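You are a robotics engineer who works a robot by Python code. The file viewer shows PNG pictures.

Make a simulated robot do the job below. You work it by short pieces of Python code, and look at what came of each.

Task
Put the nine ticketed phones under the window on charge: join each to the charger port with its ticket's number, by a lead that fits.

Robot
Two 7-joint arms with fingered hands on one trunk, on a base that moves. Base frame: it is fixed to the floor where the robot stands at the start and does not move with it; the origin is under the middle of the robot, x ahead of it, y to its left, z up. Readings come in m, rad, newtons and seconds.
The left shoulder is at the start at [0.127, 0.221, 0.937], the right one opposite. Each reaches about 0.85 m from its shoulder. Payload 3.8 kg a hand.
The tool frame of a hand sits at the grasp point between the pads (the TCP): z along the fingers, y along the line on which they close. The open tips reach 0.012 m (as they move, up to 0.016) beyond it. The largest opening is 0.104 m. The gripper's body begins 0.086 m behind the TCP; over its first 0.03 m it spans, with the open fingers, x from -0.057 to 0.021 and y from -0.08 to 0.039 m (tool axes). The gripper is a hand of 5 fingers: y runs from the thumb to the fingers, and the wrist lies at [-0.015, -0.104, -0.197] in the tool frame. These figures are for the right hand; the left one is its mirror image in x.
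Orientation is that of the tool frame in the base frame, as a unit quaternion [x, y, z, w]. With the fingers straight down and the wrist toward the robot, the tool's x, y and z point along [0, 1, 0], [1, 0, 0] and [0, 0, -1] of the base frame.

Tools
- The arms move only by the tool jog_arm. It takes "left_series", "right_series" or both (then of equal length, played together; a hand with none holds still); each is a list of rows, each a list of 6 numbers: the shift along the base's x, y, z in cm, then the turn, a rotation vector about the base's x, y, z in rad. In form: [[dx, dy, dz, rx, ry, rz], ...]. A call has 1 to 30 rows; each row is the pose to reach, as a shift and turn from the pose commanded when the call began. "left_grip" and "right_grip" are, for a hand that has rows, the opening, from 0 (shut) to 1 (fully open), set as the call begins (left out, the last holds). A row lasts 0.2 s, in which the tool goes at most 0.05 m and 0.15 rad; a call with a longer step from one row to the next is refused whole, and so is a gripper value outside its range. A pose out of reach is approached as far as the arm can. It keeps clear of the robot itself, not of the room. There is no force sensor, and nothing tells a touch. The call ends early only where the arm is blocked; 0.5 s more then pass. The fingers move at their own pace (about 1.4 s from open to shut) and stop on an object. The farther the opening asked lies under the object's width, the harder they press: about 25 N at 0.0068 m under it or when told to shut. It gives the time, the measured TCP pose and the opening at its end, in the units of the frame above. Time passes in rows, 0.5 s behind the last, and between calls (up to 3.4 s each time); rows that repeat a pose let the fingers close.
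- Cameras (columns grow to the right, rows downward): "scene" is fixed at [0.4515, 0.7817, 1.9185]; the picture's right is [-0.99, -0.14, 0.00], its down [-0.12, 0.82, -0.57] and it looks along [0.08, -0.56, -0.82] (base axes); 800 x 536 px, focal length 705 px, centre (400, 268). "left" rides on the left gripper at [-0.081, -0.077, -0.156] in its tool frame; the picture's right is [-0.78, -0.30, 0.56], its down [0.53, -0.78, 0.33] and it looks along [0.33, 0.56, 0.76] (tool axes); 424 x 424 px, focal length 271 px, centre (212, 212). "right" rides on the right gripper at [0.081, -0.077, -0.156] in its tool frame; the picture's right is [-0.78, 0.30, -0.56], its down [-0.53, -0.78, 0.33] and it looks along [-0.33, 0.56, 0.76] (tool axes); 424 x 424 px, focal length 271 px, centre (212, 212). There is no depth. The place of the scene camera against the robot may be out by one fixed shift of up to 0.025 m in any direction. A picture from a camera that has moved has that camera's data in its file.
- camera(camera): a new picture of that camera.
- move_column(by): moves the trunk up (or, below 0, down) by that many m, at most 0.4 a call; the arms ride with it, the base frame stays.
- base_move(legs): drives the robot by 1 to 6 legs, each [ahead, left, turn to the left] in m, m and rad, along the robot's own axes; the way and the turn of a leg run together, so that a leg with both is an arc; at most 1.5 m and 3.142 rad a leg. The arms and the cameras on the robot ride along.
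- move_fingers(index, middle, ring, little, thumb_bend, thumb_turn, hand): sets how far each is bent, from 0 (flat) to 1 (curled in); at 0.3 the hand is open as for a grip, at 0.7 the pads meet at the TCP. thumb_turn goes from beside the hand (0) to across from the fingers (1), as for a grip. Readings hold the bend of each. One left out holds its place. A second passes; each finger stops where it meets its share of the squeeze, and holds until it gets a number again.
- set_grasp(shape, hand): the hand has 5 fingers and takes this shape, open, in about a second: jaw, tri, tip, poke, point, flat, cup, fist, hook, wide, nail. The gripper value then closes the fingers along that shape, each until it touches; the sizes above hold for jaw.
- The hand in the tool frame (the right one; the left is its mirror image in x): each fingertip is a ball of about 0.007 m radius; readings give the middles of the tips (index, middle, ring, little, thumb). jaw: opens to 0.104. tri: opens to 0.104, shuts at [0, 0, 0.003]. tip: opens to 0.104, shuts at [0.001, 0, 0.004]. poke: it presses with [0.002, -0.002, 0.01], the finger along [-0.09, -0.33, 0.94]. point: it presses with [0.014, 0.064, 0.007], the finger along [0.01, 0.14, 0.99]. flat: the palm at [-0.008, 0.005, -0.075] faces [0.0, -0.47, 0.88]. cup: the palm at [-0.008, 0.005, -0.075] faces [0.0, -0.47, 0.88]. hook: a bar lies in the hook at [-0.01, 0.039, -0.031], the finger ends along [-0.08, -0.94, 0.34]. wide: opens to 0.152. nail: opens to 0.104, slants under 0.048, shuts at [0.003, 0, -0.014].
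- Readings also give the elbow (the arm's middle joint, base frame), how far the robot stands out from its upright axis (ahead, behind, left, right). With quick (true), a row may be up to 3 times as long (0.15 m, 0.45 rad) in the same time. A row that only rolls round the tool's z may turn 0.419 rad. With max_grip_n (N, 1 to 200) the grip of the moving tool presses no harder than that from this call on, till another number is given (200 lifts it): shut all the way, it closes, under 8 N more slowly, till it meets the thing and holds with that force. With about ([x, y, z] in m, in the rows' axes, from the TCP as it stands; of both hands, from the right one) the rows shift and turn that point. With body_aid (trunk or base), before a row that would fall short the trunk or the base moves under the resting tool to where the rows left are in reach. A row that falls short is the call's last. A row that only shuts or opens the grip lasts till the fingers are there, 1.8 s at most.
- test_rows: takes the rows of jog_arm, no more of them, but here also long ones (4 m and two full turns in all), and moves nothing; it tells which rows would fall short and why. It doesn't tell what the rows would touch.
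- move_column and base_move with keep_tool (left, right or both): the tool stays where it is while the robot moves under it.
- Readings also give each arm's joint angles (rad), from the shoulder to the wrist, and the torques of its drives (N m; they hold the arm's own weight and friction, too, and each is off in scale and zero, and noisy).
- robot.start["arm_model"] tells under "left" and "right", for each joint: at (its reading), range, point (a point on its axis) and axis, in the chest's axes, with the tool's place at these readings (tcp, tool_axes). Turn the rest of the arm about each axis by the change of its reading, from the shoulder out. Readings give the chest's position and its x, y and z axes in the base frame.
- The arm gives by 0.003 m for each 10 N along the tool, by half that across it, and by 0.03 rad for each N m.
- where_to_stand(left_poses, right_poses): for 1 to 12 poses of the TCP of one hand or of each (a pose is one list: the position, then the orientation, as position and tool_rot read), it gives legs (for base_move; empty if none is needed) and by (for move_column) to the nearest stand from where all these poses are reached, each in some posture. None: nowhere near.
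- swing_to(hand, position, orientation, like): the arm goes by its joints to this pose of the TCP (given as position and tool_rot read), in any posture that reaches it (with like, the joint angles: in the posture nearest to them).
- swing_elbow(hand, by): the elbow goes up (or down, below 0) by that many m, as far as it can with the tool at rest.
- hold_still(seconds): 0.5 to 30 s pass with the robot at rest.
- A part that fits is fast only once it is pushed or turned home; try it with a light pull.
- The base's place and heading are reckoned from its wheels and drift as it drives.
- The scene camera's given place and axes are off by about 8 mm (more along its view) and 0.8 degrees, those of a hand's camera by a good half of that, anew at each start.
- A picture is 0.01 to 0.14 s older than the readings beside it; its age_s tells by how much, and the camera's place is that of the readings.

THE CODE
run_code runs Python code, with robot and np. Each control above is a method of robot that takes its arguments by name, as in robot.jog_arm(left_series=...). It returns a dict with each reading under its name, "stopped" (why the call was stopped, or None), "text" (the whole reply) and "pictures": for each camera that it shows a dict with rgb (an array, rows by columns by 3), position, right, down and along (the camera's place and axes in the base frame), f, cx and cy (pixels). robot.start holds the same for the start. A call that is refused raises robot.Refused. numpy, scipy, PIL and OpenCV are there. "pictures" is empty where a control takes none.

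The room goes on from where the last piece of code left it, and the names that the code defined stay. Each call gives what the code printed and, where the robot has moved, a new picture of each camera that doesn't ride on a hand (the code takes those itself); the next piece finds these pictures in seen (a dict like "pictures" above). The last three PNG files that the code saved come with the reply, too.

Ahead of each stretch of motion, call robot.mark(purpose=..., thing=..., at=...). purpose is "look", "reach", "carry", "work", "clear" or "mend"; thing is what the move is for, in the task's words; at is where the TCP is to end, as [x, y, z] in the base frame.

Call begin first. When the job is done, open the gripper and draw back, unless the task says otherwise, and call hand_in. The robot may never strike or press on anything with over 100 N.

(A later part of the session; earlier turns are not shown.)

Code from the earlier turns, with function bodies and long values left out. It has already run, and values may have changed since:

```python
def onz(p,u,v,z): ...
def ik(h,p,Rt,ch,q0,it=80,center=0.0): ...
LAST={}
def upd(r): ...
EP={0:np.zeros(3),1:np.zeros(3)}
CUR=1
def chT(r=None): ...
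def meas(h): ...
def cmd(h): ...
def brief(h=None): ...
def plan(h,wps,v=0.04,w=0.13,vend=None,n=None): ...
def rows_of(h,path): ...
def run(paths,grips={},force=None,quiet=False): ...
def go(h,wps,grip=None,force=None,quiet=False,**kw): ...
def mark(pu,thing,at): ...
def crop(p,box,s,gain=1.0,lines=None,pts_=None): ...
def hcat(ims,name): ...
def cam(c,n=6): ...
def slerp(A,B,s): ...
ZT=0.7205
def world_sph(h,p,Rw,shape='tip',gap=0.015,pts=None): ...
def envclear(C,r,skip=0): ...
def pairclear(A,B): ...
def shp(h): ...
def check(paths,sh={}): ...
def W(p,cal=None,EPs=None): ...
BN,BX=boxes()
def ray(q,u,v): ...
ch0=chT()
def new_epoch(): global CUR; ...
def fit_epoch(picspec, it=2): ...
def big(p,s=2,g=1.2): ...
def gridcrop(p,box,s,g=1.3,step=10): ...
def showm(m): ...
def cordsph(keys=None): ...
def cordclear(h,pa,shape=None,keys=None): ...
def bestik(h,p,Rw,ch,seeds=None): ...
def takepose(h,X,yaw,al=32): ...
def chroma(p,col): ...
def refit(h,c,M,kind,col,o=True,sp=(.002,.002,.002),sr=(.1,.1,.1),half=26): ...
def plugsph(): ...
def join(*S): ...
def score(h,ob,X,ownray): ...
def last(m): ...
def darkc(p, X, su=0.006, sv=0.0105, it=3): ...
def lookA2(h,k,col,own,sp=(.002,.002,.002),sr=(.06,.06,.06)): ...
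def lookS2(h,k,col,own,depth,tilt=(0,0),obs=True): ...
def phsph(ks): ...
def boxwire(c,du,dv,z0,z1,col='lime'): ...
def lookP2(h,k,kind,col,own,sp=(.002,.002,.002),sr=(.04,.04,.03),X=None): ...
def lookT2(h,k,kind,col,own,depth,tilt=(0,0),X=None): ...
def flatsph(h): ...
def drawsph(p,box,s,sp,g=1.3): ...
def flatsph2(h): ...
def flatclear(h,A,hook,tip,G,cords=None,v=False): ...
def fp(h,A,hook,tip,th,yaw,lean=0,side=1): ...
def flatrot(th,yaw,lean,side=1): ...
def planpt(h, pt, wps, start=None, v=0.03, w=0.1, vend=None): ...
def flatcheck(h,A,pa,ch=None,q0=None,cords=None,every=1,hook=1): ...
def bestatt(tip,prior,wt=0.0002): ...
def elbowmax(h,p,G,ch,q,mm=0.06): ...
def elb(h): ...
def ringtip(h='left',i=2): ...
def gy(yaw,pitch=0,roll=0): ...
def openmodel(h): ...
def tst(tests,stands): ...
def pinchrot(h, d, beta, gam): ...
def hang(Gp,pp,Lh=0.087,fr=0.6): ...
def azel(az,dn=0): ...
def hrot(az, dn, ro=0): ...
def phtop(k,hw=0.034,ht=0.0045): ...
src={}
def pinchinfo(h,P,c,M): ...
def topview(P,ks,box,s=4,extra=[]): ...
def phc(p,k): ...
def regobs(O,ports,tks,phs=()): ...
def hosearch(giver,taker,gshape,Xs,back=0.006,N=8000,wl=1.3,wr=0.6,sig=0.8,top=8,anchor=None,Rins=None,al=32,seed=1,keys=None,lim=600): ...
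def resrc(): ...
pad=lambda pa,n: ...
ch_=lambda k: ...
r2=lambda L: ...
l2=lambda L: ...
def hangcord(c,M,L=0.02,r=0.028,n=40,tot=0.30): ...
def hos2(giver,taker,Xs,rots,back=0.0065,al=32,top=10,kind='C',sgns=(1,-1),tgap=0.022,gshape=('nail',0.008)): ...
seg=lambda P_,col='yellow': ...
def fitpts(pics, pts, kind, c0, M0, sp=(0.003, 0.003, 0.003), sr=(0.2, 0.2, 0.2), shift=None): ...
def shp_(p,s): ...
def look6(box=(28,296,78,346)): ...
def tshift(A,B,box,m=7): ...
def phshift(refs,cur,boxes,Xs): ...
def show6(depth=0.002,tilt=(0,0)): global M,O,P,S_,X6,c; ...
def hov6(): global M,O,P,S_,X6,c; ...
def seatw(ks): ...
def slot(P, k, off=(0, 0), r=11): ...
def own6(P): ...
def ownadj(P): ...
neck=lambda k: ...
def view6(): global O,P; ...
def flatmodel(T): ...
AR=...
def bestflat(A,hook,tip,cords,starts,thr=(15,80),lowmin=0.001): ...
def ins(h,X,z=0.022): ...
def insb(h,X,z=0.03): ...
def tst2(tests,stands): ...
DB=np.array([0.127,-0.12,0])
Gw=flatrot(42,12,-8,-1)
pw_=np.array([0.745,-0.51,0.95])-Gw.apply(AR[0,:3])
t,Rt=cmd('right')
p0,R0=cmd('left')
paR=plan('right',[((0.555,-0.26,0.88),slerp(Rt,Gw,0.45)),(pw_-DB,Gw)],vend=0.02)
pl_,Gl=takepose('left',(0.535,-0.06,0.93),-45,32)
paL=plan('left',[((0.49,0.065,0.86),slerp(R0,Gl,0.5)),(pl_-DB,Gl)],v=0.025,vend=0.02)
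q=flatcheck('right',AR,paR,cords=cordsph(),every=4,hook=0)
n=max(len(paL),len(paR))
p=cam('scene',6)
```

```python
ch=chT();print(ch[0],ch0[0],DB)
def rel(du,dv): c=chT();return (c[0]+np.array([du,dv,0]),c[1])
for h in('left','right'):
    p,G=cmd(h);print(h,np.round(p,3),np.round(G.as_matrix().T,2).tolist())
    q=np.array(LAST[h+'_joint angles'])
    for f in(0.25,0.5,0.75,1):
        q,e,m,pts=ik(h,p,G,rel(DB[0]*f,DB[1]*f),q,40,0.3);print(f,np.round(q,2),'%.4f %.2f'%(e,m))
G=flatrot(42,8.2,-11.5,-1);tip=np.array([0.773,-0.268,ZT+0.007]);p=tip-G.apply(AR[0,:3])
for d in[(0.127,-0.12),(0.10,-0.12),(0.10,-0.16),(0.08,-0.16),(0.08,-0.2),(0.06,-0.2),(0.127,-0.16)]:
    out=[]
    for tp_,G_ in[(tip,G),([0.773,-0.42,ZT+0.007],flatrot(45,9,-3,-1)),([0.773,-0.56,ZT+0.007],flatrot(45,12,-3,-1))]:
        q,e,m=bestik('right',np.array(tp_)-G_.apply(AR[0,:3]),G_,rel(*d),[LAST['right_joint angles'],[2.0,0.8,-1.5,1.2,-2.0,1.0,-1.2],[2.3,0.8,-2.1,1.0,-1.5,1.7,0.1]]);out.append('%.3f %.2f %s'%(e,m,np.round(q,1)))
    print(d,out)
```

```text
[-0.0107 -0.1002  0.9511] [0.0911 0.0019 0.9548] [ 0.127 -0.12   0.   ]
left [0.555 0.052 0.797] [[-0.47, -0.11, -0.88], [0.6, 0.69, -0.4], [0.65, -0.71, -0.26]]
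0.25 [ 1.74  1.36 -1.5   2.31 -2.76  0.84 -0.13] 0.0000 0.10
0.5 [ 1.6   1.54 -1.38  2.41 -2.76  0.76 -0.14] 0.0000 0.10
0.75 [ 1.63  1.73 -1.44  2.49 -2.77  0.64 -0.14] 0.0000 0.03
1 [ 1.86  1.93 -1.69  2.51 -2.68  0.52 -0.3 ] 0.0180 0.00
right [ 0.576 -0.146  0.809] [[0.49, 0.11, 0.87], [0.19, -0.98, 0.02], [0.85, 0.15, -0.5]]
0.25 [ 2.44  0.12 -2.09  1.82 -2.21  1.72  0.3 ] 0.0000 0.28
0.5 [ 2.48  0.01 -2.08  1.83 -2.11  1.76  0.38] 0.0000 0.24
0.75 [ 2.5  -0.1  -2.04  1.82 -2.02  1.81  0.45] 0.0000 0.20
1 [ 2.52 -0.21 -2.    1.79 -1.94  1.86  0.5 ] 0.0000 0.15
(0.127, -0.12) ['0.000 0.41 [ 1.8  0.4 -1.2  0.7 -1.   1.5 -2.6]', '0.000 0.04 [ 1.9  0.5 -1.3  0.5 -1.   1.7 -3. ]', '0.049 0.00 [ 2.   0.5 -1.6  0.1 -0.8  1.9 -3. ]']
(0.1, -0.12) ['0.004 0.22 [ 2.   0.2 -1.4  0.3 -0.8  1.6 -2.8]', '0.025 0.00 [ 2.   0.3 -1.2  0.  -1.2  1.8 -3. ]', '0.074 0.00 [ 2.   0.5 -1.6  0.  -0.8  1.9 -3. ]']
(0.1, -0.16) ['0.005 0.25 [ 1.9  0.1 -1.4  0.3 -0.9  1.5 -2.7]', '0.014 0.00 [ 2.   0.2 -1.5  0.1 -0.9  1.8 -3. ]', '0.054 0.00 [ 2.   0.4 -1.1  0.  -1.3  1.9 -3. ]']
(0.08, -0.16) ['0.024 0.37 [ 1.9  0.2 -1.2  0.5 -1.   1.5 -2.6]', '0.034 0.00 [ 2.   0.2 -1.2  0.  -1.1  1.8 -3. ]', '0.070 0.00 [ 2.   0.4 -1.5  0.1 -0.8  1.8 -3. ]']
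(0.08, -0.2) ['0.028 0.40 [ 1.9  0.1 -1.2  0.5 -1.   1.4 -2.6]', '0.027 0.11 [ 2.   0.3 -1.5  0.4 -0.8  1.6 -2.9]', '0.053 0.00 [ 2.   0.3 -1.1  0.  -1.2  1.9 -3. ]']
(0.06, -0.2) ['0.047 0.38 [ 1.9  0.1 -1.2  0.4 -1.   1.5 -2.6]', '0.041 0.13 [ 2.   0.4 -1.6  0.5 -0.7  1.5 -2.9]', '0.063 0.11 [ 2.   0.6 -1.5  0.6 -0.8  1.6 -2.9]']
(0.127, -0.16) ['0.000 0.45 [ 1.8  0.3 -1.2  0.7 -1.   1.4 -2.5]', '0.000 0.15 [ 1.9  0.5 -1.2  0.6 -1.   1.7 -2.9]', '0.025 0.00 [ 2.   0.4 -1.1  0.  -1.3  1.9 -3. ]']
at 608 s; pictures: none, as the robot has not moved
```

```python
print([ (k,np.round(v,3).tolist()) for k,v in LAST.items() if 'stand' in k or 'base' in k or 'column' in k or 'ahead' in k])
print(LAST['text'][:1500])
for d in[(0.127,-0.2),(0.127,-0.24),(0.127,-0.28),(0.15,-0.2),(0.15,-0.24)]:
    out=[]
    for tp_,G_ in[(tip,G),([0.773,-0.42,ZT+0.007],flatrot(45,9,-3,-1)),([0.773,-0.56,ZT+0.007],flatrot(45,15,-3,-1))]:
        q,e,m=bestik('right',np.array(tp_)-G_.apply(AR[0,:3]),G_,rel(*d),[LAST['right_joint angles'],[2.0,0.8,-1.5,1.2,-2.0,1.0,-1.2],[2.3,0.8,-2.1,1.0,-1.5,1.7,0.1]]);out.append('%.3f %.2f %s'%(e,m,np.round(q,1)))
    print(d,out)
    for h in('left','right'):
        p_,G_=cmd(h);q=np.array(LAST[h+'_joint angles']);mm=[]
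        for f in(0.25,0.5,0.75,1):
            q,e,m,pts=ik(h,p_,G_,rel(d[0]*f,d[1]*f),q,40,0.3);mm.append('%.3f %.2f'%(e,m))
        print('   ',h,mm,np.round(q,1))
```

```text
[('stands out', [0.697, 0.374, 0.55, 0.345])]
clock: 608.0
left_position: [0.5297, 0.178, 0.7979]
left_tool_rot: [0.067, 0.791, -0.298, 0.53]
left_finger_gap: 0.0212
left_shape: tip
left_bend: [0.61, 0.93, 0.95, 0.96, 0.62, 1.0]
left_fingertips: [[-0.0004, 0.0183, 0.0039], [0.0079, -0.004, -0.048], [0.025, -0.0073, -0.0551], [0.0359, -0.0088, -0.062], [0.0002, -0.0191, 0.0022]]
left_joint angles: [2.033, 1.192, -1.789, 2.21, -2.768, 0.869, -0.01]
left_joint torques: [11.39, 0.11, 8.55, 0.54, -0.95, -0.13, -0.08]
left_elbow: [0.0735, 0.4048, 0.9336]
right_position: [0.5965, -0.0098, 0.8106]
right_tool_rot: [0.845, 0.184, 0.492, -0.095]
right_finger_gap: 0.0213
right_shape: tip
right_bend: [0.63, 0.95, 0.96, 0.97, 0.62, 1.0]
right_fingertips: [[0.0001, 0.0151, 0.0044], [-0.008, -0.0044, -0.0501], [-0.0253, -0.0074, -0.0557], [-0.0354, -0.0084, -0.0634], [-0.0005, -0.017, 0.0029]]
right_joint angles: [2.306, 0.265, -1.993, 1.787, -2.398, 1.74, 0.157]
right_joint torques: [13.19, -0.94, 6.96, -1.31, -0.66, 0.66, -0.1]
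right_elbow: [0.3838, -0.2935, 1.011]
right joints allow a turn about the tool's z of: [4.014, -1.047]
trunk travel left (down, up): [-0.049, 0.408]
robot x, y, heading: [-0.0756, -0.1196, 0.231]
stands out: [0.697, 0.374, 0.55, 0.345]
chest position: [0.0153, -0.0992, 0.9511]
chest axes: [[0.8855, 0.2037, -0.4177], [-0.2243, 0.9745, -0.0003], [0.407, 0.0939, 0.9086]]
(0.127, -0.2) ['0.000 0.48 [ 1.9  0.2 -1.2  0.7 -1.   1.4 -2.5]', '0.000 0.23 [ 1.9  0.5 -1.2  0.7 -1.   1.6 -2.8]', '0.000 0.06 [ 1.9  0.6 -1.2  0.5 -1.   1.7 -2.9]']
    left ['0.000 0.13', '0.000 0.14', '0.000 0.12', '0.000 0.14'] [ 1.8  2.1 -1.6  2.4 -2.2  0.3 -0.8]
    right ['0.000 0.28', '0.000 0.22', '0.000 0.14', '0.007 0.00'] [ 2.4 -0.4 -1.9  1.5 -2.   1.9  0.4]
(0.127, -0.24) ['0.000 0.49 [ 1.9  0.1 -1.2  0.6 -1.   1.4 -2.5]', '0.000 0.29 [ 1.9  0.4 -1.2  0.8 -1.1  1.5 -2.7]', '0.000 0.18 [ 1.9  0.6 -1.2  0.7 -1.   1.6 -2.8]']
    left ['0.000 0.14', '0.000 0.17', '0.000 0.18', '0.000 0.25'] [ 1.5  2.1 -1.4  2.3 -1.8  0.1 -1.1]
    right ['0.000 0.27', '0.000 0.21', '0.000 0.06', '0.066 0.00'] [ 2.2 -0.4 -1.8  1.3 -2.2  2.   0.2]
(0.127, -0.28) ['0.000 0.37 [ 1.9 -0.  -1.4  0.4 -0.9  1.3 -2.6]', '0.000 0.34 [ 1.9  0.4 -1.2  0.8 -1.1  1.5 -2.7]', '0.000 0.27 [ 1.8  0.6 -1.2  0.8 -1.   1.6 -2.7]']
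    left ['0.000 0.16', '0.000 0.20', '0.000 0.25', '0.000 0.36'] [ 0.9  2.2 -1.1  2.1 -1.9 -0.3 -0.9]
    right ['0.000 0.27', '0.000 0.18', '0.013 0.00', '0.140 0.00'] [ 2.1 -0.4 -1.8  1.1 -2.4  2.   0.1]
(0.15, -0.2) ['0.000 0.58 [ 1.8  0.3 -1.2  0.9 -1.1  1.3 -2.4]', '0.000 0.32 [ 1.8  0.6 -1.2  1.  -1.   1.5 -2.7]', '0.000 0.17 [ 1.8  0.8 -1.2  0.8 -1.   1.7 -2.8]']
    left ['0.000 0.12', '0.000 0.10', '0.000 0.07', '0.000 0.08'] [ 1.8  2.2 -1.6  2.4 -2.2  0.2 -0.9]
    right ['0.000 0.27', '0.000 0.21', '0.000 0.13', '0.014 0.00'] [ 2.4 -0.4 -1.9  1.5 -2.   2.   0.4]
(0.15, -0.24) ['0.000 0.61 [ 1.8  0.2 -1.2  0.9 -1.1  1.3 -2.4]', '0.000 0.38 [ 1.8  0.5 -1.2  1.  -1.1  1.5 -2.6]', '0.000 0.26 [ 1.8  0.8 -1.2  0.9 -1.   1.6 -2.7]']
    left ['0.000 0.13', '0.000 0.13', '0.000 0.13', '0.000 0.19'] [ 1.3  2.2 -1.3  2.3 -1.8 -0.  -1.1]
    right ['0.000 0.27', '0.000 0.20', '0.000 0.05', '0.069 0.00'] [ 2.3 -0.4 -1.8  1.3 -2.1  2.   0.3]
at 608 s; pictures: none, as the robot has not moved
```

```python
DB=np.array([0.127,-0.24,0])
for tip0,a0 in[([0.50,-0.25,0.90],(42,20,-8)),([0.52,-0.26,0.88],(42,25,-8)),([0.53,-0.27,0.90],(42,15,-8))]:
    G0=flatrot(*a0,-1);p0=np.array(tip0)-G0.apply(AR[0,:3]);print(np.round(p0,3),np.degrees((G0*cmd('right')[1].inv()).magnitude()))
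    pa=plan('right',[(p0,G0)],v=0.04,w=0.14);check({'right':pa});cordclear('right',pa,shp('right'),[1,2,3,4,5,6])
    print(robot.test_rows(right_series=rows_of('right',pa))['text'][:300])
```

```text
[ 0.424 -0.237  0.972] 101.07137998401217
right n 14 err 0.0000 margin 0.31 |j6| 0.97 body ((0.0672, 8, 'table'), 0) fingers ((0.0694, 0, 'charger'), 0) q [ 2.07  1.1  -1.21  1.69 -0.82  1.38 -2.06]
between (0.1104, 0)
cords right (0.0704, 0, 3, [0.647, -0.125, 0.809])
every row is in reach
right fingertips at the last pose, as now bent (base frame): [[0.479, -0.123, 0.962], [0.5, -0.171, 0.986], [0.499, -0.188, 0.978], [0.501, -0.2, 0.973], [0.457, -0.138, 0.981]]
[ 0.446 -0.241  0.952] 96.51092452068308
right n 14 err 0.0000 margin 0.33 |j6| 0.94 body ((0.0662, 8, 'table'), 0) fingers ((0.0681, 0, 'charger'), 0) q [ 2.05  1.12 -1.24  1.69 -0.87  1.31 -2.04]
between (0.1099, 0)
cords right (0.0694, 0, 3, [0.647, -0.125, 0.809])
every row is in reach
right fingertips at the last pose, as now bent (base frame): [[0.502, -0.122, 0.942], [0.518, -0.172, 0.966], [0.515, -0.188, 0.958], [0.517, -0.201, 0.953], [0.478, -0.135, 0.961]]
[ 0.454 -0.264  0.972] 105.66108027534968
right n 15 err 0.0000 margin 0.34 |j6| 0.96 body ((0.0667, 8, 'table'), 0) fingers ((0.0682, 0, 'charger'), 0) q [ 2.07  1.   -1.21  1.45 -0.8   1.53 -2.23]
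between (0.1108, 0)
cords right (0.0689, 0, 3, [0.647, -0.125, 0.809])
every row is in reach
right fingertips at the last pose, as now bent (base frame): [[0.513, -0.141, 0.962], [0.538, -0.188, 0.986], [0.538, -0.204, 0.978], [0.541, -0.216, 0.973], [0.492, -0.159, 0.981]]
at 608 s; pictures: scene
```

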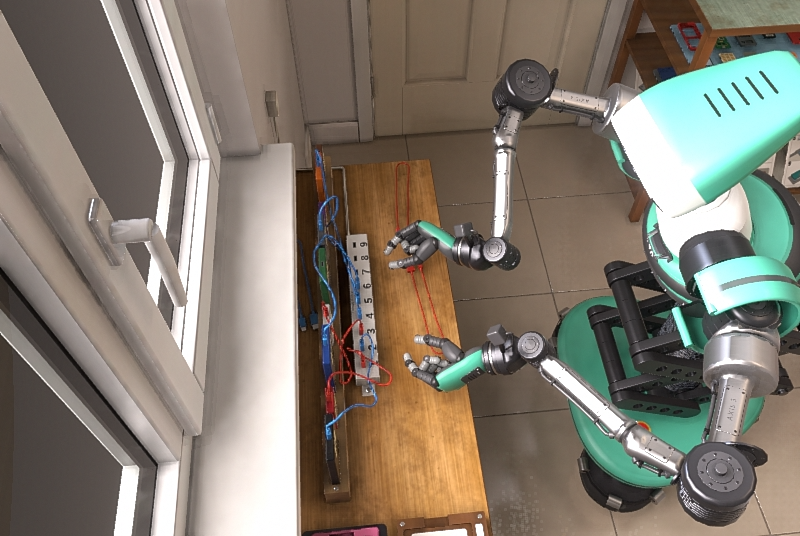

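```python
p=cam('scene',1);print(np.round(onz(p,(636,220),0.0),2),np.round(onz(p,(450,131),0.0),2))
G0=flatrot(42,25,-8,-1);p0=np.array([0.52,-0.26,0.88])-G0.apply(AR[0,:3])
mark('reach','lead for phone 8',p0)
go('right',[(p0,G0)],v=0.04,w=0.14)
upd(robot.set_grasp(shape='flat',hand='right'))
AR0=AR.copy();AR=flatsph2('right');AR[35,3]=0.021;print(np.round(AR[:5],4),np.abs(AR-AR0).max())
```

```text
Traceback (most recent call last):
  File "code543", line 1, in <module>
    p=cam('scene',1);print(np.round(onz(p,(636,220),0.0),2),np.round(onz(p,(450,131),0.0),2))
                                    ~~~^^^^^^^^^^^^^^^^^
TypeError: onz() missing 1 required positional argument: 'z'
at 608 s; pictures: none, as the robot has not moved
```

```python
p=cam('scene',1);print(np.round(onz(W(p),636,220,0.0),2),np.round(onz(W(p),450,131,0.0),2))
G0=flatrot(42,25,-8,-1);p0=np.array([0.52,-0.26,0.88])-G0.apply(AR[0,:3])
mark('reach','lead for phone 8',p0)
go('right',[(p0,G0)],v=0.04,w=0.14)
upd(robot.set_grasp(shape='flat',hand='right'))
AR0=AR.copy();AR=flatsph2('right');AR[35,3]=0.021;print(np.round(AR[:5],4),np.abs(AR-AR0).max())
```

```text
[-0.33 -0.81  0.  ] [ 0.26 -1.32  0.  ]
right at [ 0.4467 -0.2425  0.9547] off mm [ 0.9 -1.8  2.8] mrad [ 3. -5.  3.] gap 0.0213 idx [0.0001 0.0151 0.0044] thb [-0.0005 -0.017   0.0029] q [ 2.38  1.13 -1.65  1.68 -0.7   1.22 -2.15] tq [11.28 -3.61  8.14 -0.03  0.62 -0.5   0.01]
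[[-0.0331  0.093  -0.0187  0.0075]
 [-0.0561  0.0672 -0.0281  0.0075]
 [-0.0111  0.1028 -0.0159  0.0075]
 [ 0.0096  0.0929 -0.021   0.0075]
 [ 0.0464  0.0531 -0.0451  0.0075]] 0.048100000000000004
at 612 s; pictures: scene
```

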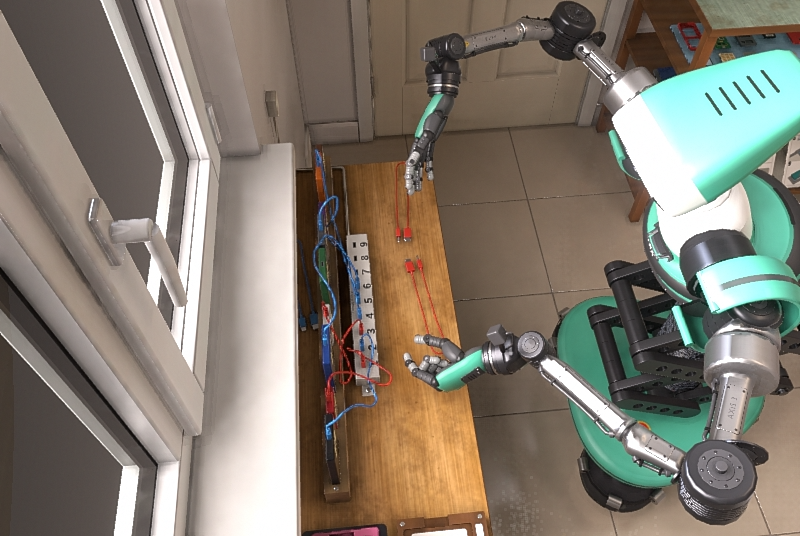

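```python
print(np.round(AR0[:5],4)); print(LAST['right_bend'],LAST['right_fingertips'])
d=np.abs(AR-AR0).max(1);print([(i,round(x,3)) for i,x in enumerate(d) if x>0.003])
resrc()
for k in sorted(src):
    if 'move_fingers' in src[k]: print(k,[l for l in src[k].split('\n') if 'move_fingers' in l])
```

```text
[[-0.0332  0.097  -0.0234  0.0075]
 [-0.054   0.077  -0.036   0.0075]
 [-0.011   0.106  -0.019   0.0075]
 [ 0.013   0.102  -0.02    0.0075]
 [ 0.042   0.005  -0.065   0.0075]]
[0.04, 0.02, 0.04, 0.15, 0.34, 0.14] [[0.0096, 0.0929, -0.021], [-0.0111, 0.1028, -0.0159], [-0.0331, 0.093, -0.0187], [-0.0561, 0.0672, -0.0281], [0.0464, 0.0531, -0.0451]]
[(0, np.float64(0.005)), (1, np.float64(0.01)), (2, np.float64(0.003)), (3, np.float64(0.009)), (4, np.float64(0.048)), (5, np.float64(0.007)), (6, np.float64(0.005)), (13, np.float64(0.004)), (17, np.float64(0.007)), (18, np.float64(0.005)), (21, np.float64(0.039)), (22, np.float64(0.03)), (23, np.float64(0.02)), (24, np.float64(0.011)), (43, np.float64(0.048)), (44, np.float64(0.039)), (45, np.float64(0.03))]
274 ["upd(robot.move_fingers(little=0.11,hand='left'));FL=flatsph2('left');FL[35,3]=0.021;print(FL[:5],LAST['left_bend'])"]
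530 ["    L=[l[:200] for l in src[k].splitlines() if any(w in l for w in('set_grasp','move_fingers','mark(','zt_=','FL=','RT='))]"]
531 ["    L=[l[:220] for l in src[k].splitlines() if any(w in l for w in('set_grasp','move_fingers'))]"]
545 ["    if 'move_fingers' in src[k]: print(k,[l for l in src[k].split('\\n') if 'move_fingers' in l])"]
at 612 s; pictures: none, as the robot has not moved
```

```python
pR,GR=cmd('right')
ride=[(pR+DB*f,GR) for f in np.linspace(0,1,12)]
cordclear('right',ride,(AR,0),[1,2,3,4,5,6]);print(min(envclear(*world_sph('right',p,G,AR,0)) for p,G in ride))
mark('reach','lead for phone 8',pR+DB)
r=upd(robot.base_move(legs=[[0.127,-0.24,0]],keep_tool='left'));print(r['stopped'],r['robot x, y, heading']);new_epoch()
brief('left');brief('right');print(LAST['right_bend'],LAST['right_fingertips'])
pl=cam('left',4);pr=cam('right',4);ps=cam('scene',4)
hcat([big(pl,2),big(pr,2)],'a.png')
```

```text
cords right (0.0956, 7, 3, [0.706, -0.338, 0.916])
(0.0671, 2, 'ph7')
None [0.104, -0.3276, 0.224]
left at [0.5539 0.0503 0.7982] off mm [0. 0. 0.] mrad [0. 0. 0.] gap 0.0212 idx [-0.0004  0.0183  0.0039] thb [ 0.0002 -0.0191  0.0022] q [ 1.62  2.09 -1.49  2.27 -1.73  0.15 -1.24] tq [ 1.86  3.63  8.23 -0.63 -0.09 -1.08 -0.08]
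right at [ 0.5725 -0.484   0.9542] off mm [0. 0. 0.] mrad [0. 0. 0.] gap 0.0959 idx [ 0.0115  0.097  -0.025 ] thb [ 0.0399  0.0555 -0.0474] q [ 2.39  1.13 -1.66  1.68 -0.7   1.22 -2.14] tq [11.01 -4.08  8.15 -0.24  0.63 -0.53 -0.12]
[0.0, 0.0, 0.0, 0.0, 0.7, 0.0] [[0.0115, 0.097, -0.025], [-0.0104, 0.1065, -0.0189], [-0.0327, 0.0985, -0.0235], [-0.055, 0.0756, -0.036], [0.0399, 0.0555, -0.0474]]
at 618 s; pictures: scene, a.png
```

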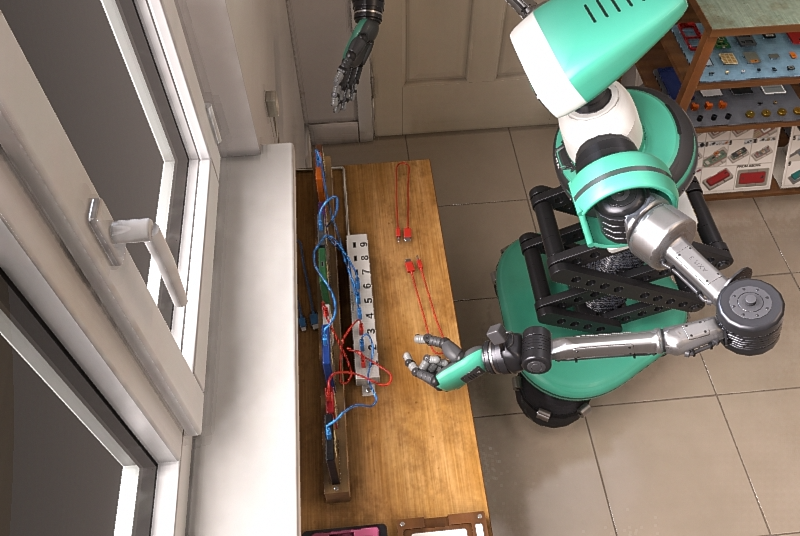

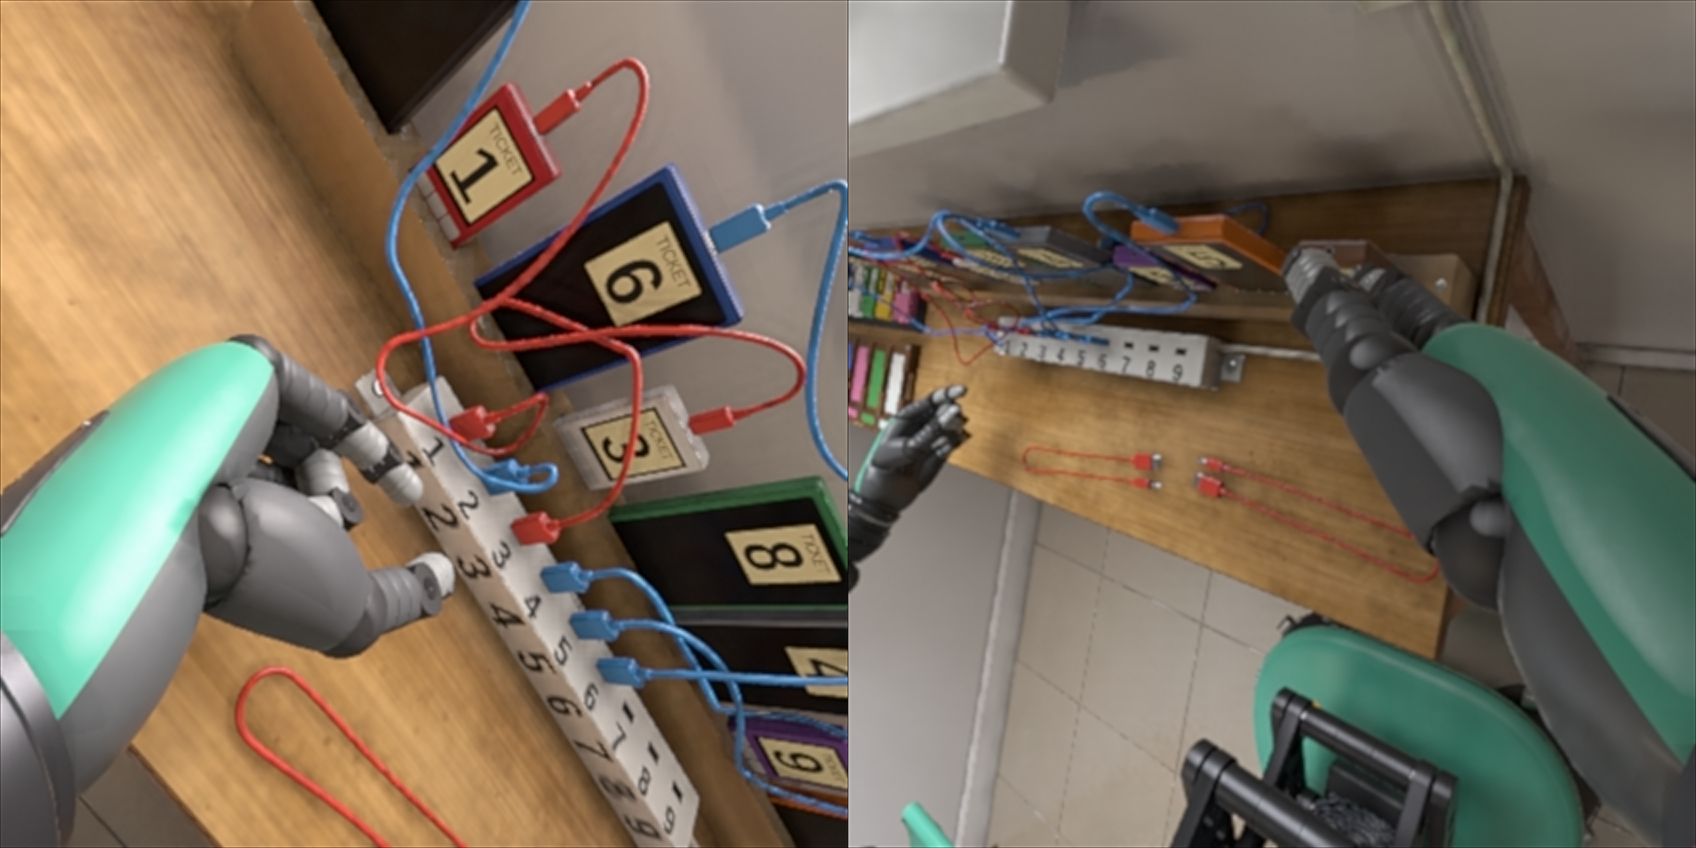

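```python
e0=EP[CUR].copy()
fit_epoch([(pl,[1,6,3,8],[7,8,9]),(pr,[5],[7,8,9])]);print(EP[CUR]-e0)
AR=flatsph2('right');AR[35,3]=0.021;print(np.round(AR[:5],4))
L_=[]
for j in range(len(BN)):
    b=BX[j]
    if BN[j] in('table','rack','ph7','ph5','charger'):
        z=b[5];c=[(b[0],b[2],z),(b[1],b[2],z),(b[1],min(b[3],0.3),z),(b[0],min(b[3],0.3),z)]
        L_+=[(np.array(c[i]),np.array(c[(i+1)%4]),(0,255,0)) for i in range(4)]
L_+=[(np.array([0.741,-0.308,0.98]),np.array([0.741,0.2,0.98]),(255,0,0)),(np.array([0.741,-0.308,0.955]),np.array([0.802,-0.308,0.955]),(255,0,0)),(np.array([0.741,-0.308,0.955]),np.array([0.741,0.2,0.955]),(255,0,0))]
crop(pr,(0,0,424,300),4,1.3,lines=L_).save('a.png')
```

```text
EP [-0.0036 -0.0023  0.0062] [('left', ('tk', 1), [0.0, 0.1]), ('left', ('tk', 6), [-0.0, 0.1]), ('left', ('tk', 3), [-0.1, -0.6]), ('left', ('tk', 8), [-0.2, 0.2]), ('left', ('port', 7), [-0.2, -0.1]), ('left', ('port', 8), [-0.3, -0.1]), ('left', ('port', 9), [-0.3, -0.1]), ('right', ('port', 7), [0.8, 0.0]), ('right', ('port', 8), [0.9, 0.1]), ('right', ('port', 9), [0.8, 0.1])]
[-0.0009 -0.0022  0.0033]
[[-0.0327  0.0985 -0.0235  0.0075]
 [-0.055   0.0756 -0.036   0.0075]
 [-0.0104  0.1065 -0.0189  0.0075]
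 [ 0.0115  0.097  -0.025   0.0075]
 [ 0.0399  0.0555 -0.0474  0.0075]]
at 618 s; pictures: a.png
```

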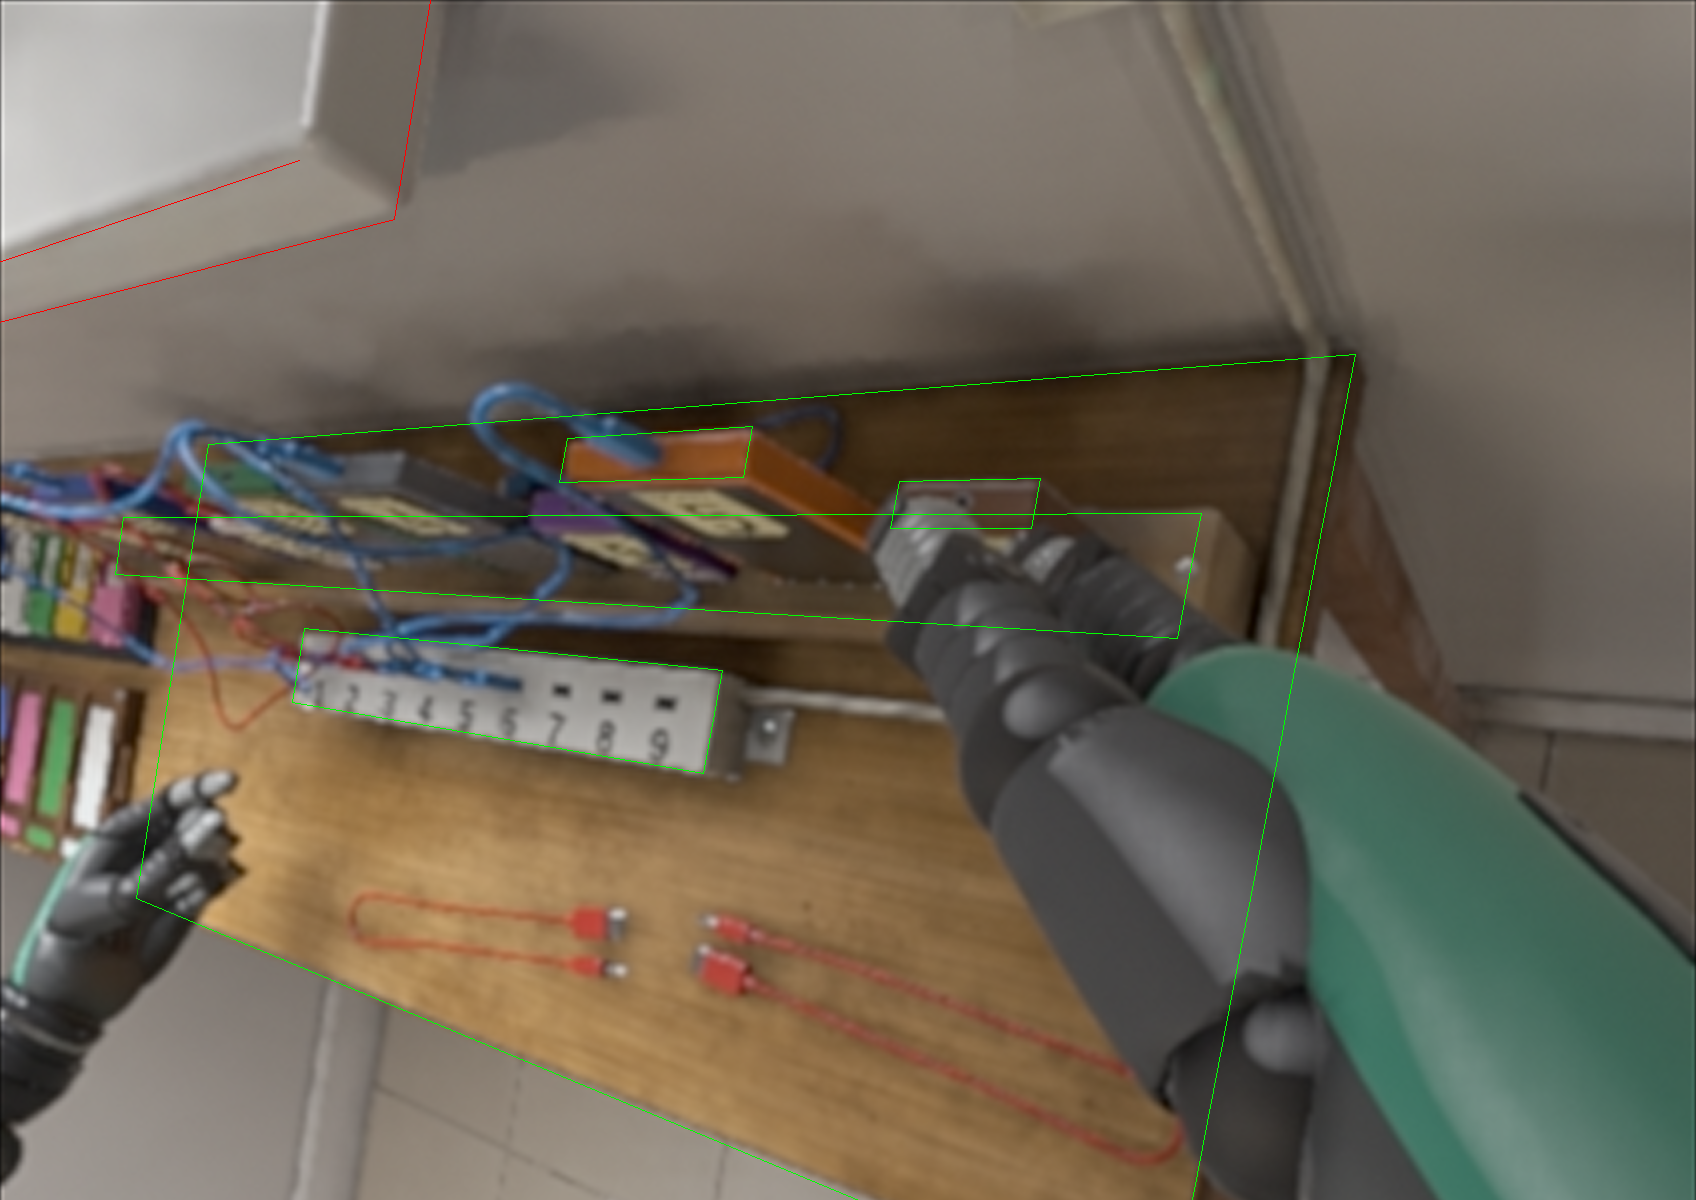

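```python
gridcrop(pr,(180,90,230,130),20,1.8,5).save('a.png')
for px in[(190,104.5),(197,102.5),(204,102),(208,104),(209,109),(207,114),(205,117)]: print(np.round(onz(W(pr),*px,ZT+0.002),4))
cs_=cordsph([4,5])
for v_ in(-0.262,-0.268,-0.272,-0.33,-0.42):
    print(v_,bestflat(AR,0,[0.773,v_,ZT+0.007],cs_,[np.array([42,8,-11.]),np.array([50,10,-5.])]))
```

```text
[ 0.7871 -0.2332  0.7225]
[ 0.79   -0.2492  0.7225]
[ 0.79   -0.2652  0.7225]
[ 0.7859 -0.2751  0.7225]
[ 0.7767 -0.2793  0.7225]
[ 0.7679 -0.2768  0.7225]
[ 0.7626 -0.2735  0.7225]
-0.262 [(np.float64(0.0039), [40.7, 7.5, -12.4]), (np.float64(0.0039), [40.7, 7.5, -12.5])]
-0.268 [(np.float64(0.0056), [40.8, 8.0, -12.0]), (np.float64(0.0055), [40.8, 8.0, -12.0])]
-0.272 [(np.float64(0.007), [40.9, 8.4, -11.6]), (np.float64(0.0067), [40.9, 8.3, -11.5])]
-0.33 [(np.float64(0.0101), [55.8, 11.7, -0.2]), (np.float64(0.009), [46.7, 8.5, 3.3])]
-0.42 [(np.float64(0.0173), [43.2, 10.6, 4.0]), (np.float64(0.0169), [47.6, 11.4, 4.0])]
at 618 s; pictures: a.png
```

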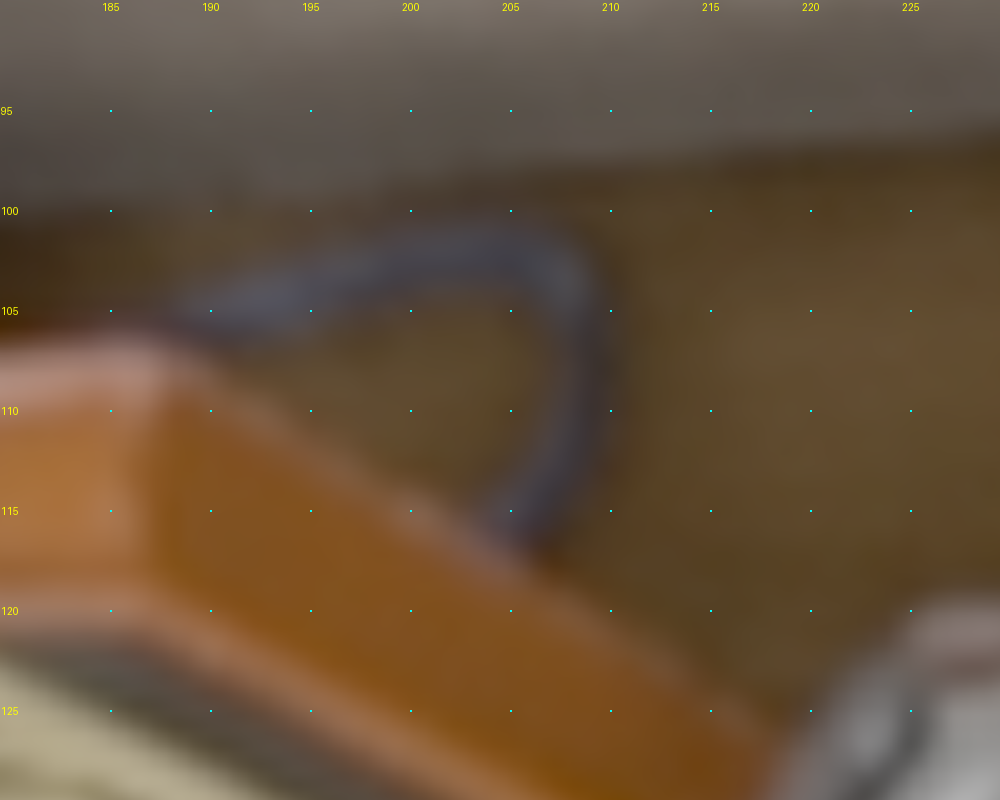

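```python
zt_=ZT+0.007;hk=AR[0,:3]
Gin=flatrot(40.8,8.1,-11.8,-1)
print(flatclear('right',AR,0,[0.774,-0.269,zt_],Gin,cs_,True))
print(flatclear('right',AR,0,[0.774,-0.272,zt_+0.008],Gin,cs_,True))
wps=[([0.735,-0.505,0.865],flatrot(42,14,-6,-1)),([0.772,-0.43,0.80],flatrot(42,10,-3,-1)),([0.774,-0.33,0.752],flatrot(41.5,9,-7,-1)),([0.774,-0.285,zt_+0.012],flatrot(41,8.4,-10.5,-1))]
pa=planpt('right',hk,wps,v=0.03,w=0.1,vend=0.012)
q=flatcheck('right',AR,pa,cords=cs_,hook=0);print(np.round(q,2))
```

```text
{'rack': (0.0123, 20), 'wall': (0.005, 34), 'ph5': (0.0067, 32), 'ph7': (0.0089, 32)} next lowest 0.0010 1
(np.float64(0.005040607934128236), np.float64(0.0009896600413946688))
{'rack': (0.0163, 20), 'wall': (0.005, 34), 'ph5': (0.0084, 32), 'ph7': (0.0101, 31)} next lowest 0.0010 1
(np.float64(0.005040607934128236), np.float64(0.0009896600413946688))
0 [ 0.664 -0.503  0.882] e0.000 m0.71  cord 135
1 [ 0.692 -0.504  0.878] e0.000 m0.60  cord 133
2 [ 0.72  -0.505  0.871] e0.000 m0.49  cord 135
3 [ 0.744 -0.501  0.858] e0.000 m0.39  cord 137
4 [ 0.757 -0.483  0.84 ] e0.000 m0.38  cord 127
5 [ 0.766 -0.462  0.823] e0.000 m0.37  cord 113
6 [ 0.771 -0.439  0.806] e0.000 m0.35 wall 16(3) cord 96
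7 [ 0.773 -0.415  0.791] e0.000 m0.37 wall 14(34) cord 81
8 [ 0.773 -0.389  0.777] e0.000 m0.39 wall 13(34) cord 71
9 [ 0.774 -0.363  0.765] e0.000 m0.42 wall 11(34) ph7 16(29) cord 62
10 [ 0.774 -0.336  0.754] e0.000 m0.44 wall 9(34) ph7 11(30) cord 52
11 [ 0.774 -0.31   0.746] e0.000 m0.46 wall 8(34) ph5 17(25) ph7 9(31) cord 41
12 [ 0.774 -0.291  0.741] e0.000 m0.48 table 14(1) wall 7(34) ph5 14(30) ph7 8(31) cord 37
13 [ 0.774 -0.285  0.74 ] e0.000 m0.49 table 12(1) wall 6(34) ph5 12(30) ph7 8(31) cord 35
[ 1.87  0.17 -1.21  0.65 -1.04  1.38 -2.51]
at 618 s; pictures: none, as the robot has not moved
```

```python
mark('reach','lead for phone 8',pa[-1][0])
run({'right':pa})
tq0=np.array(LAST['right_joint torques'])
pr=cam('right',4);ps=cam('scene',6)
def tipW(h,i): p,G=meas(h);return p+G.apply(LAST[h+'_fingertips'][i])
print([np.round(tipW('right',i),4) for i in range(5)])
pts_=[(tipW('right',i),(255,0,0)) for i in range(5)]
hcat([crop(pr,(0,0,424,424),2,1.6,pts_=pts_),crop(ps,(270,100,380,310),4,1.6,pts_=pts_)],'a.png')
```

```text
STOPPED: stopped in row 13 (right hand): the arm was blocked; the commanded pose is now the measured one
clock: 621.2
left_position: [0.5275, 0.1769, 0.7995]
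left_tool_rot: [0.068, 0.79, -0.298, 0.531]
left_finger_gap: 0.0212
left_shape: tip
left_bend: [0.61, 0.93, 0.95, 0.96, 0.62, 1.0]
left_fingertips: [[-0.0004, 0.0183, 0.0039], [0.0079, -0.004, -0.048], [0.025, -0.0073, -0.0551], [0.0359, -0.0088, -0.062], [0.0002, -0.0191, 0.0022]]
left_joint angles: [1.621, 2.087, -1.501, 2.264, -1.744, 0.148, -1.23]
left_joint torques: [2.26, 3.98, 8.2, -0.43, -0.16, -1.06, -0.06]
left_elbow: [0.0088, 0.1547, 0.9824]
right_position: [0.7558, -0.1612, 0.8225]
right_tool_rot: [0.466, 0.679, -0.027, -0.566]
r
left at [0.5503 0.05   0.7995] off mm [-2.6 -0.   1.3] mrad [-0. -3. -1.] gap 0.0212 idx [-0.0004  0.0183  0.0039] thb [ 0.0002 -0.0191  0.0022] q [ 1.62  2.09 -1.5   2.26 -1.74  0.15 -1.23] tq [ 2.26  3.98  8.2  -0.43 -0.16 -1.06 -0.06]
right at [ 0.6957 -0.3312  0.8225] off mm [0. 0. 0.] mrad [0. 0. 0.] gap 0.0959 idx [ 0.0115  0.097  -0.025 ] thb [ 0.0399  0.0555 -0.0474] q [ 2.02  0.29 -1.6   0.71 -0.66  1.34 -2.65] tq [18.83 -1.84  6.64  0.09  0.87 -0.46 -0.13]
Traceback (most recent call last):
  File "code550", line 2, in <module>
    run({'right':pa})
    ~~~^^^^^^^^^^^^^^
  File "code16", line 50, in run
    print(r['text'][:600]);brief();raise RuntimeError('stopped')
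                                   ^^^^^^^^^^^^^^^^^^^^^^^^^^^^^
RuntimeError: stopped
at 621 s; pictures: scene
```

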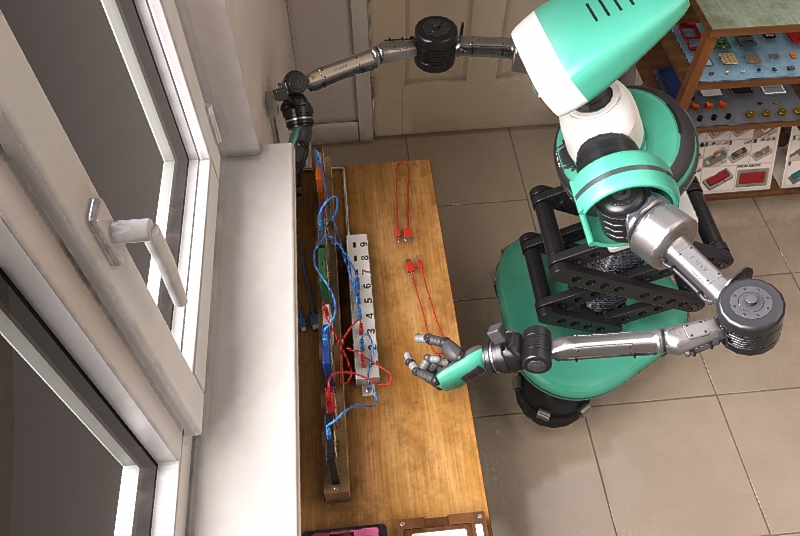

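```python
print(LAST['text'][600:1800])
prb=cam('right',4);psb=cam('scene',8)
def tipW(h,i): p,G=meas(h);return p+G.apply(LAST[h+'_fingertips'][i])
print([np.round(tipW('right',i),4) for i in range(5)])
pts_=[(tipW('right',i),(255,0,0)) for i in range(5)]
hcat([crop(prb,(0,0,424,424),2,1.6,pts_=pts_),crop(psb,(250,40,380,250),4,1.4,pts_=pts_),crop(ps,(250,40,380,250),4,1.4)],'a.png')
print(np.round(W(prb)['position'],3))
```

```text
ight_finger_gap: 0.0959
right_shape: flat
right_bend: [0.0, 0.0, 0.0, 0.0, 0.7, 0.0]
right_fingertips: [[0.0115, 0.097, -0.025], [-0.0104, 0.1065, -0.0189], [-0.0327, 0.0985, -0.0235], [-0.055, 0.0756, -0.036], [0.0399, 0.0555, -0.0474]]
right_joint angles: [2.018, 0.286, -1.6, 0.71, -0.665, 1.342, -2.648]
right_joint torques: [18.83, -1.84, 6.64, 0.09, 0.87, -0.46, -0.13]
right_elbow: [0.5698, -0.5022, 0.94]
right joints allow a turn about the tool's z of: [0.524, -0.349]
trunk travel left (down, up): [-0.049, 0.407]
robot x, y, heading: [0.1038, -0.3276, 0.224]
stands out: [0.774, 0.374, 0.546, 0.339]
chest position: [0.1921, -0.3065, 0.9545]
chest axes: [[0.8865, 0.2041, -0.4153], [-0.2243, 0.9745, 0.0002], [0.4048, 0.093, 0.9097]]
stopped in row 13 (right hand): the arm was blocked; the commanded pose is now the measured one
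[array([ 0.7842, -0.3004,  0.7852]), array([ 0.7821, -0.3063,  0.7614]), array([ 0.7744, -0.3266,  0.751 ]), array([ 0.7613, -0.3583,  0.7518]), array([ 0.7758, -0.3144,  0.8378])]
[ 0.761 -0.413  0.979]
at 621 s; pictures: a.png
```

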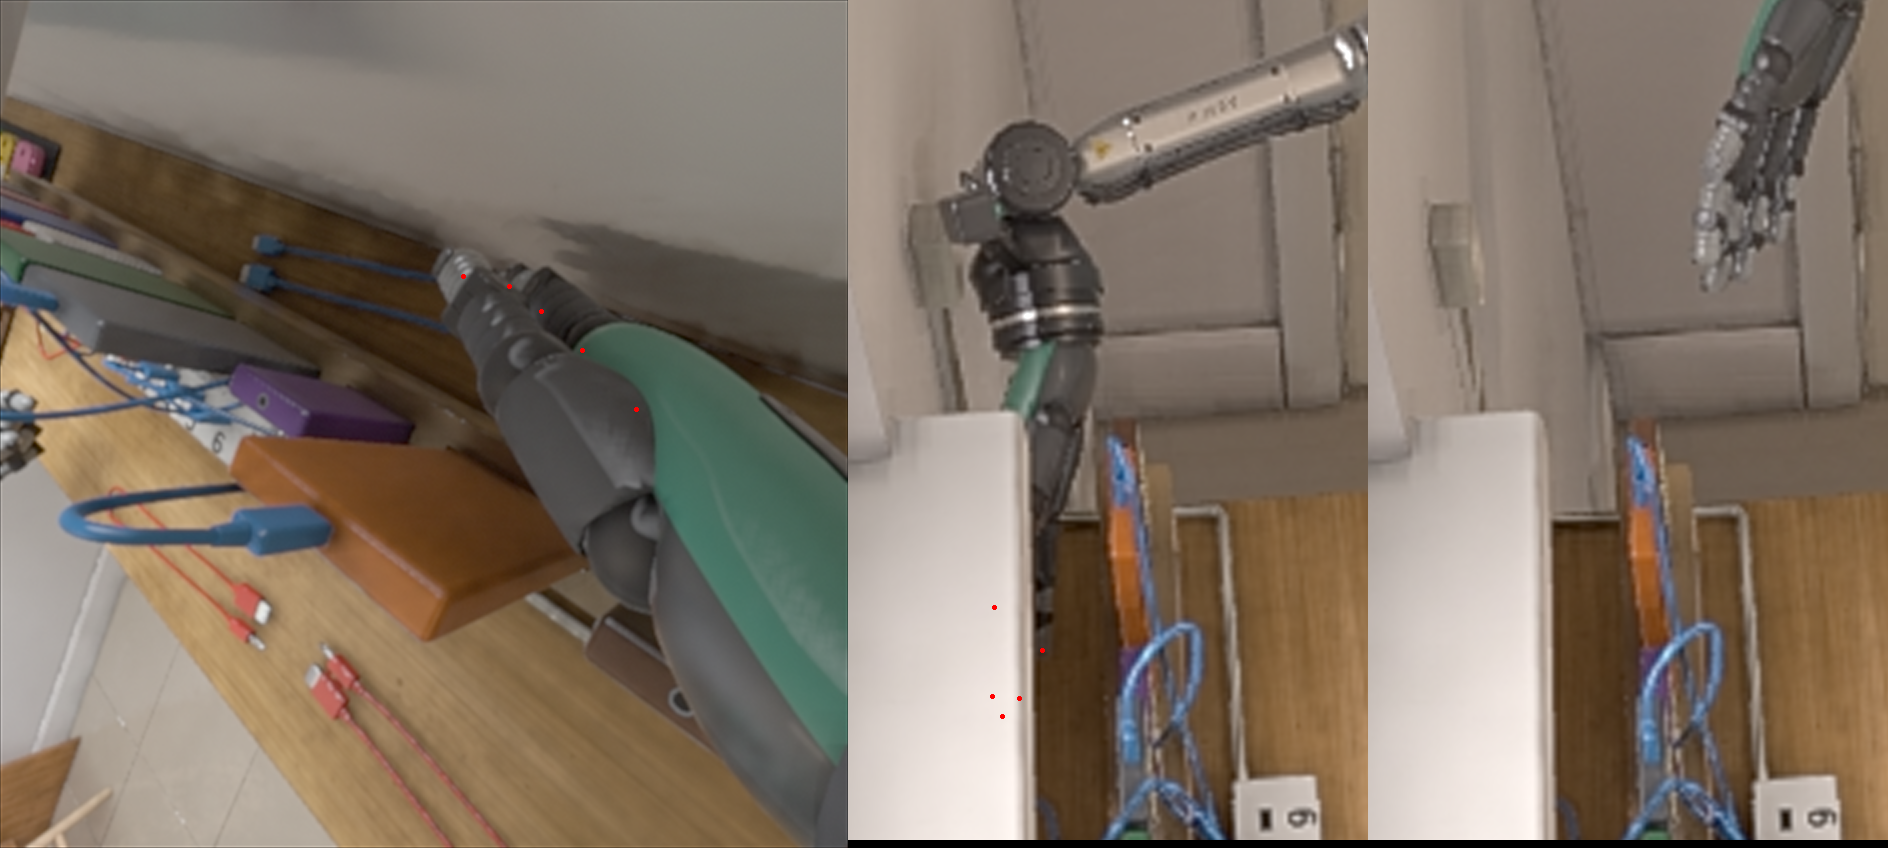

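```python
hcat([gridcrop(ps,(255,80,295,150),14,1.3,5),gridcrop(psb,(255,55,320,125),14,1.3,5)],'a.png')
gridcrop(pr,(230,0,350,60),10,1.5,10).save('b.png')
def onu(p,px,u):
    o,d=ray(W(p),*px);return o+d*(u-o[0])/d[0]
for px in[(265,91),(265,102),(268,116),(277,91),(279,116)]: print(px,[np.round(onu(ps,px,u),3).tolist() for u in(0.802,0.78,0.77)])
for i in(8,9,10,11,12,13):
    p,G=pa[i];print(i,np.round(p+G.apply([-0.015,-0.104,-0.197]),3),np.round(p+G.apply([0.081,-0.077,-0.156]),3))
p,G=meas('right');print(np.round(p+G.apply([-0.015,-0.104,-0.197]),3))
```

```text
(265, 91) [[0.802, -0.484, 0.957], [0.78, -0.336, 1.082], [0.77, -0.269, 1.138]]
(265, 102) [[0.802, -0.454, 0.955], [0.78, -0.31, 1.079], [0.77, -0.245, 1.136]]
(268, 116) [[0.802, -0.455, 0.916], [0.78, -0.311, 1.046], [0.77, -0.245, 1.105]]
(277, 91) [[0.802, -0.672, 0.797], [0.78, -0.5, 0.942], [0.77, -0.422, 1.008]]
(279, 116) [[0.802, -0.622, 0.763], [0.78, -0.457, 0.912], [0.77, -0.382, 0.98]]
8 [ 0.743 -0.574  0.968] [ 0.753 -0.474  1.009]
9 [ 0.745 -0.548  0.955] [ 0.756 -0.449  0.996]
10 [ 0.747 -0.522  0.944] [ 0.76  -0.424  0.986]
11 [ 0.748 -0.497  0.935] [ 0.764 -0.399  0.977]
12 [ 0.749 -0.479  0.929] [ 0.767 -0.382  0.971]
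13 [ 0.75  -0.473  0.928] [ 0.768 -0.376  0.97 ]
[ 0.748 -0.513  0.94 ]
at 621 s; pictures: a.png, b.png
```

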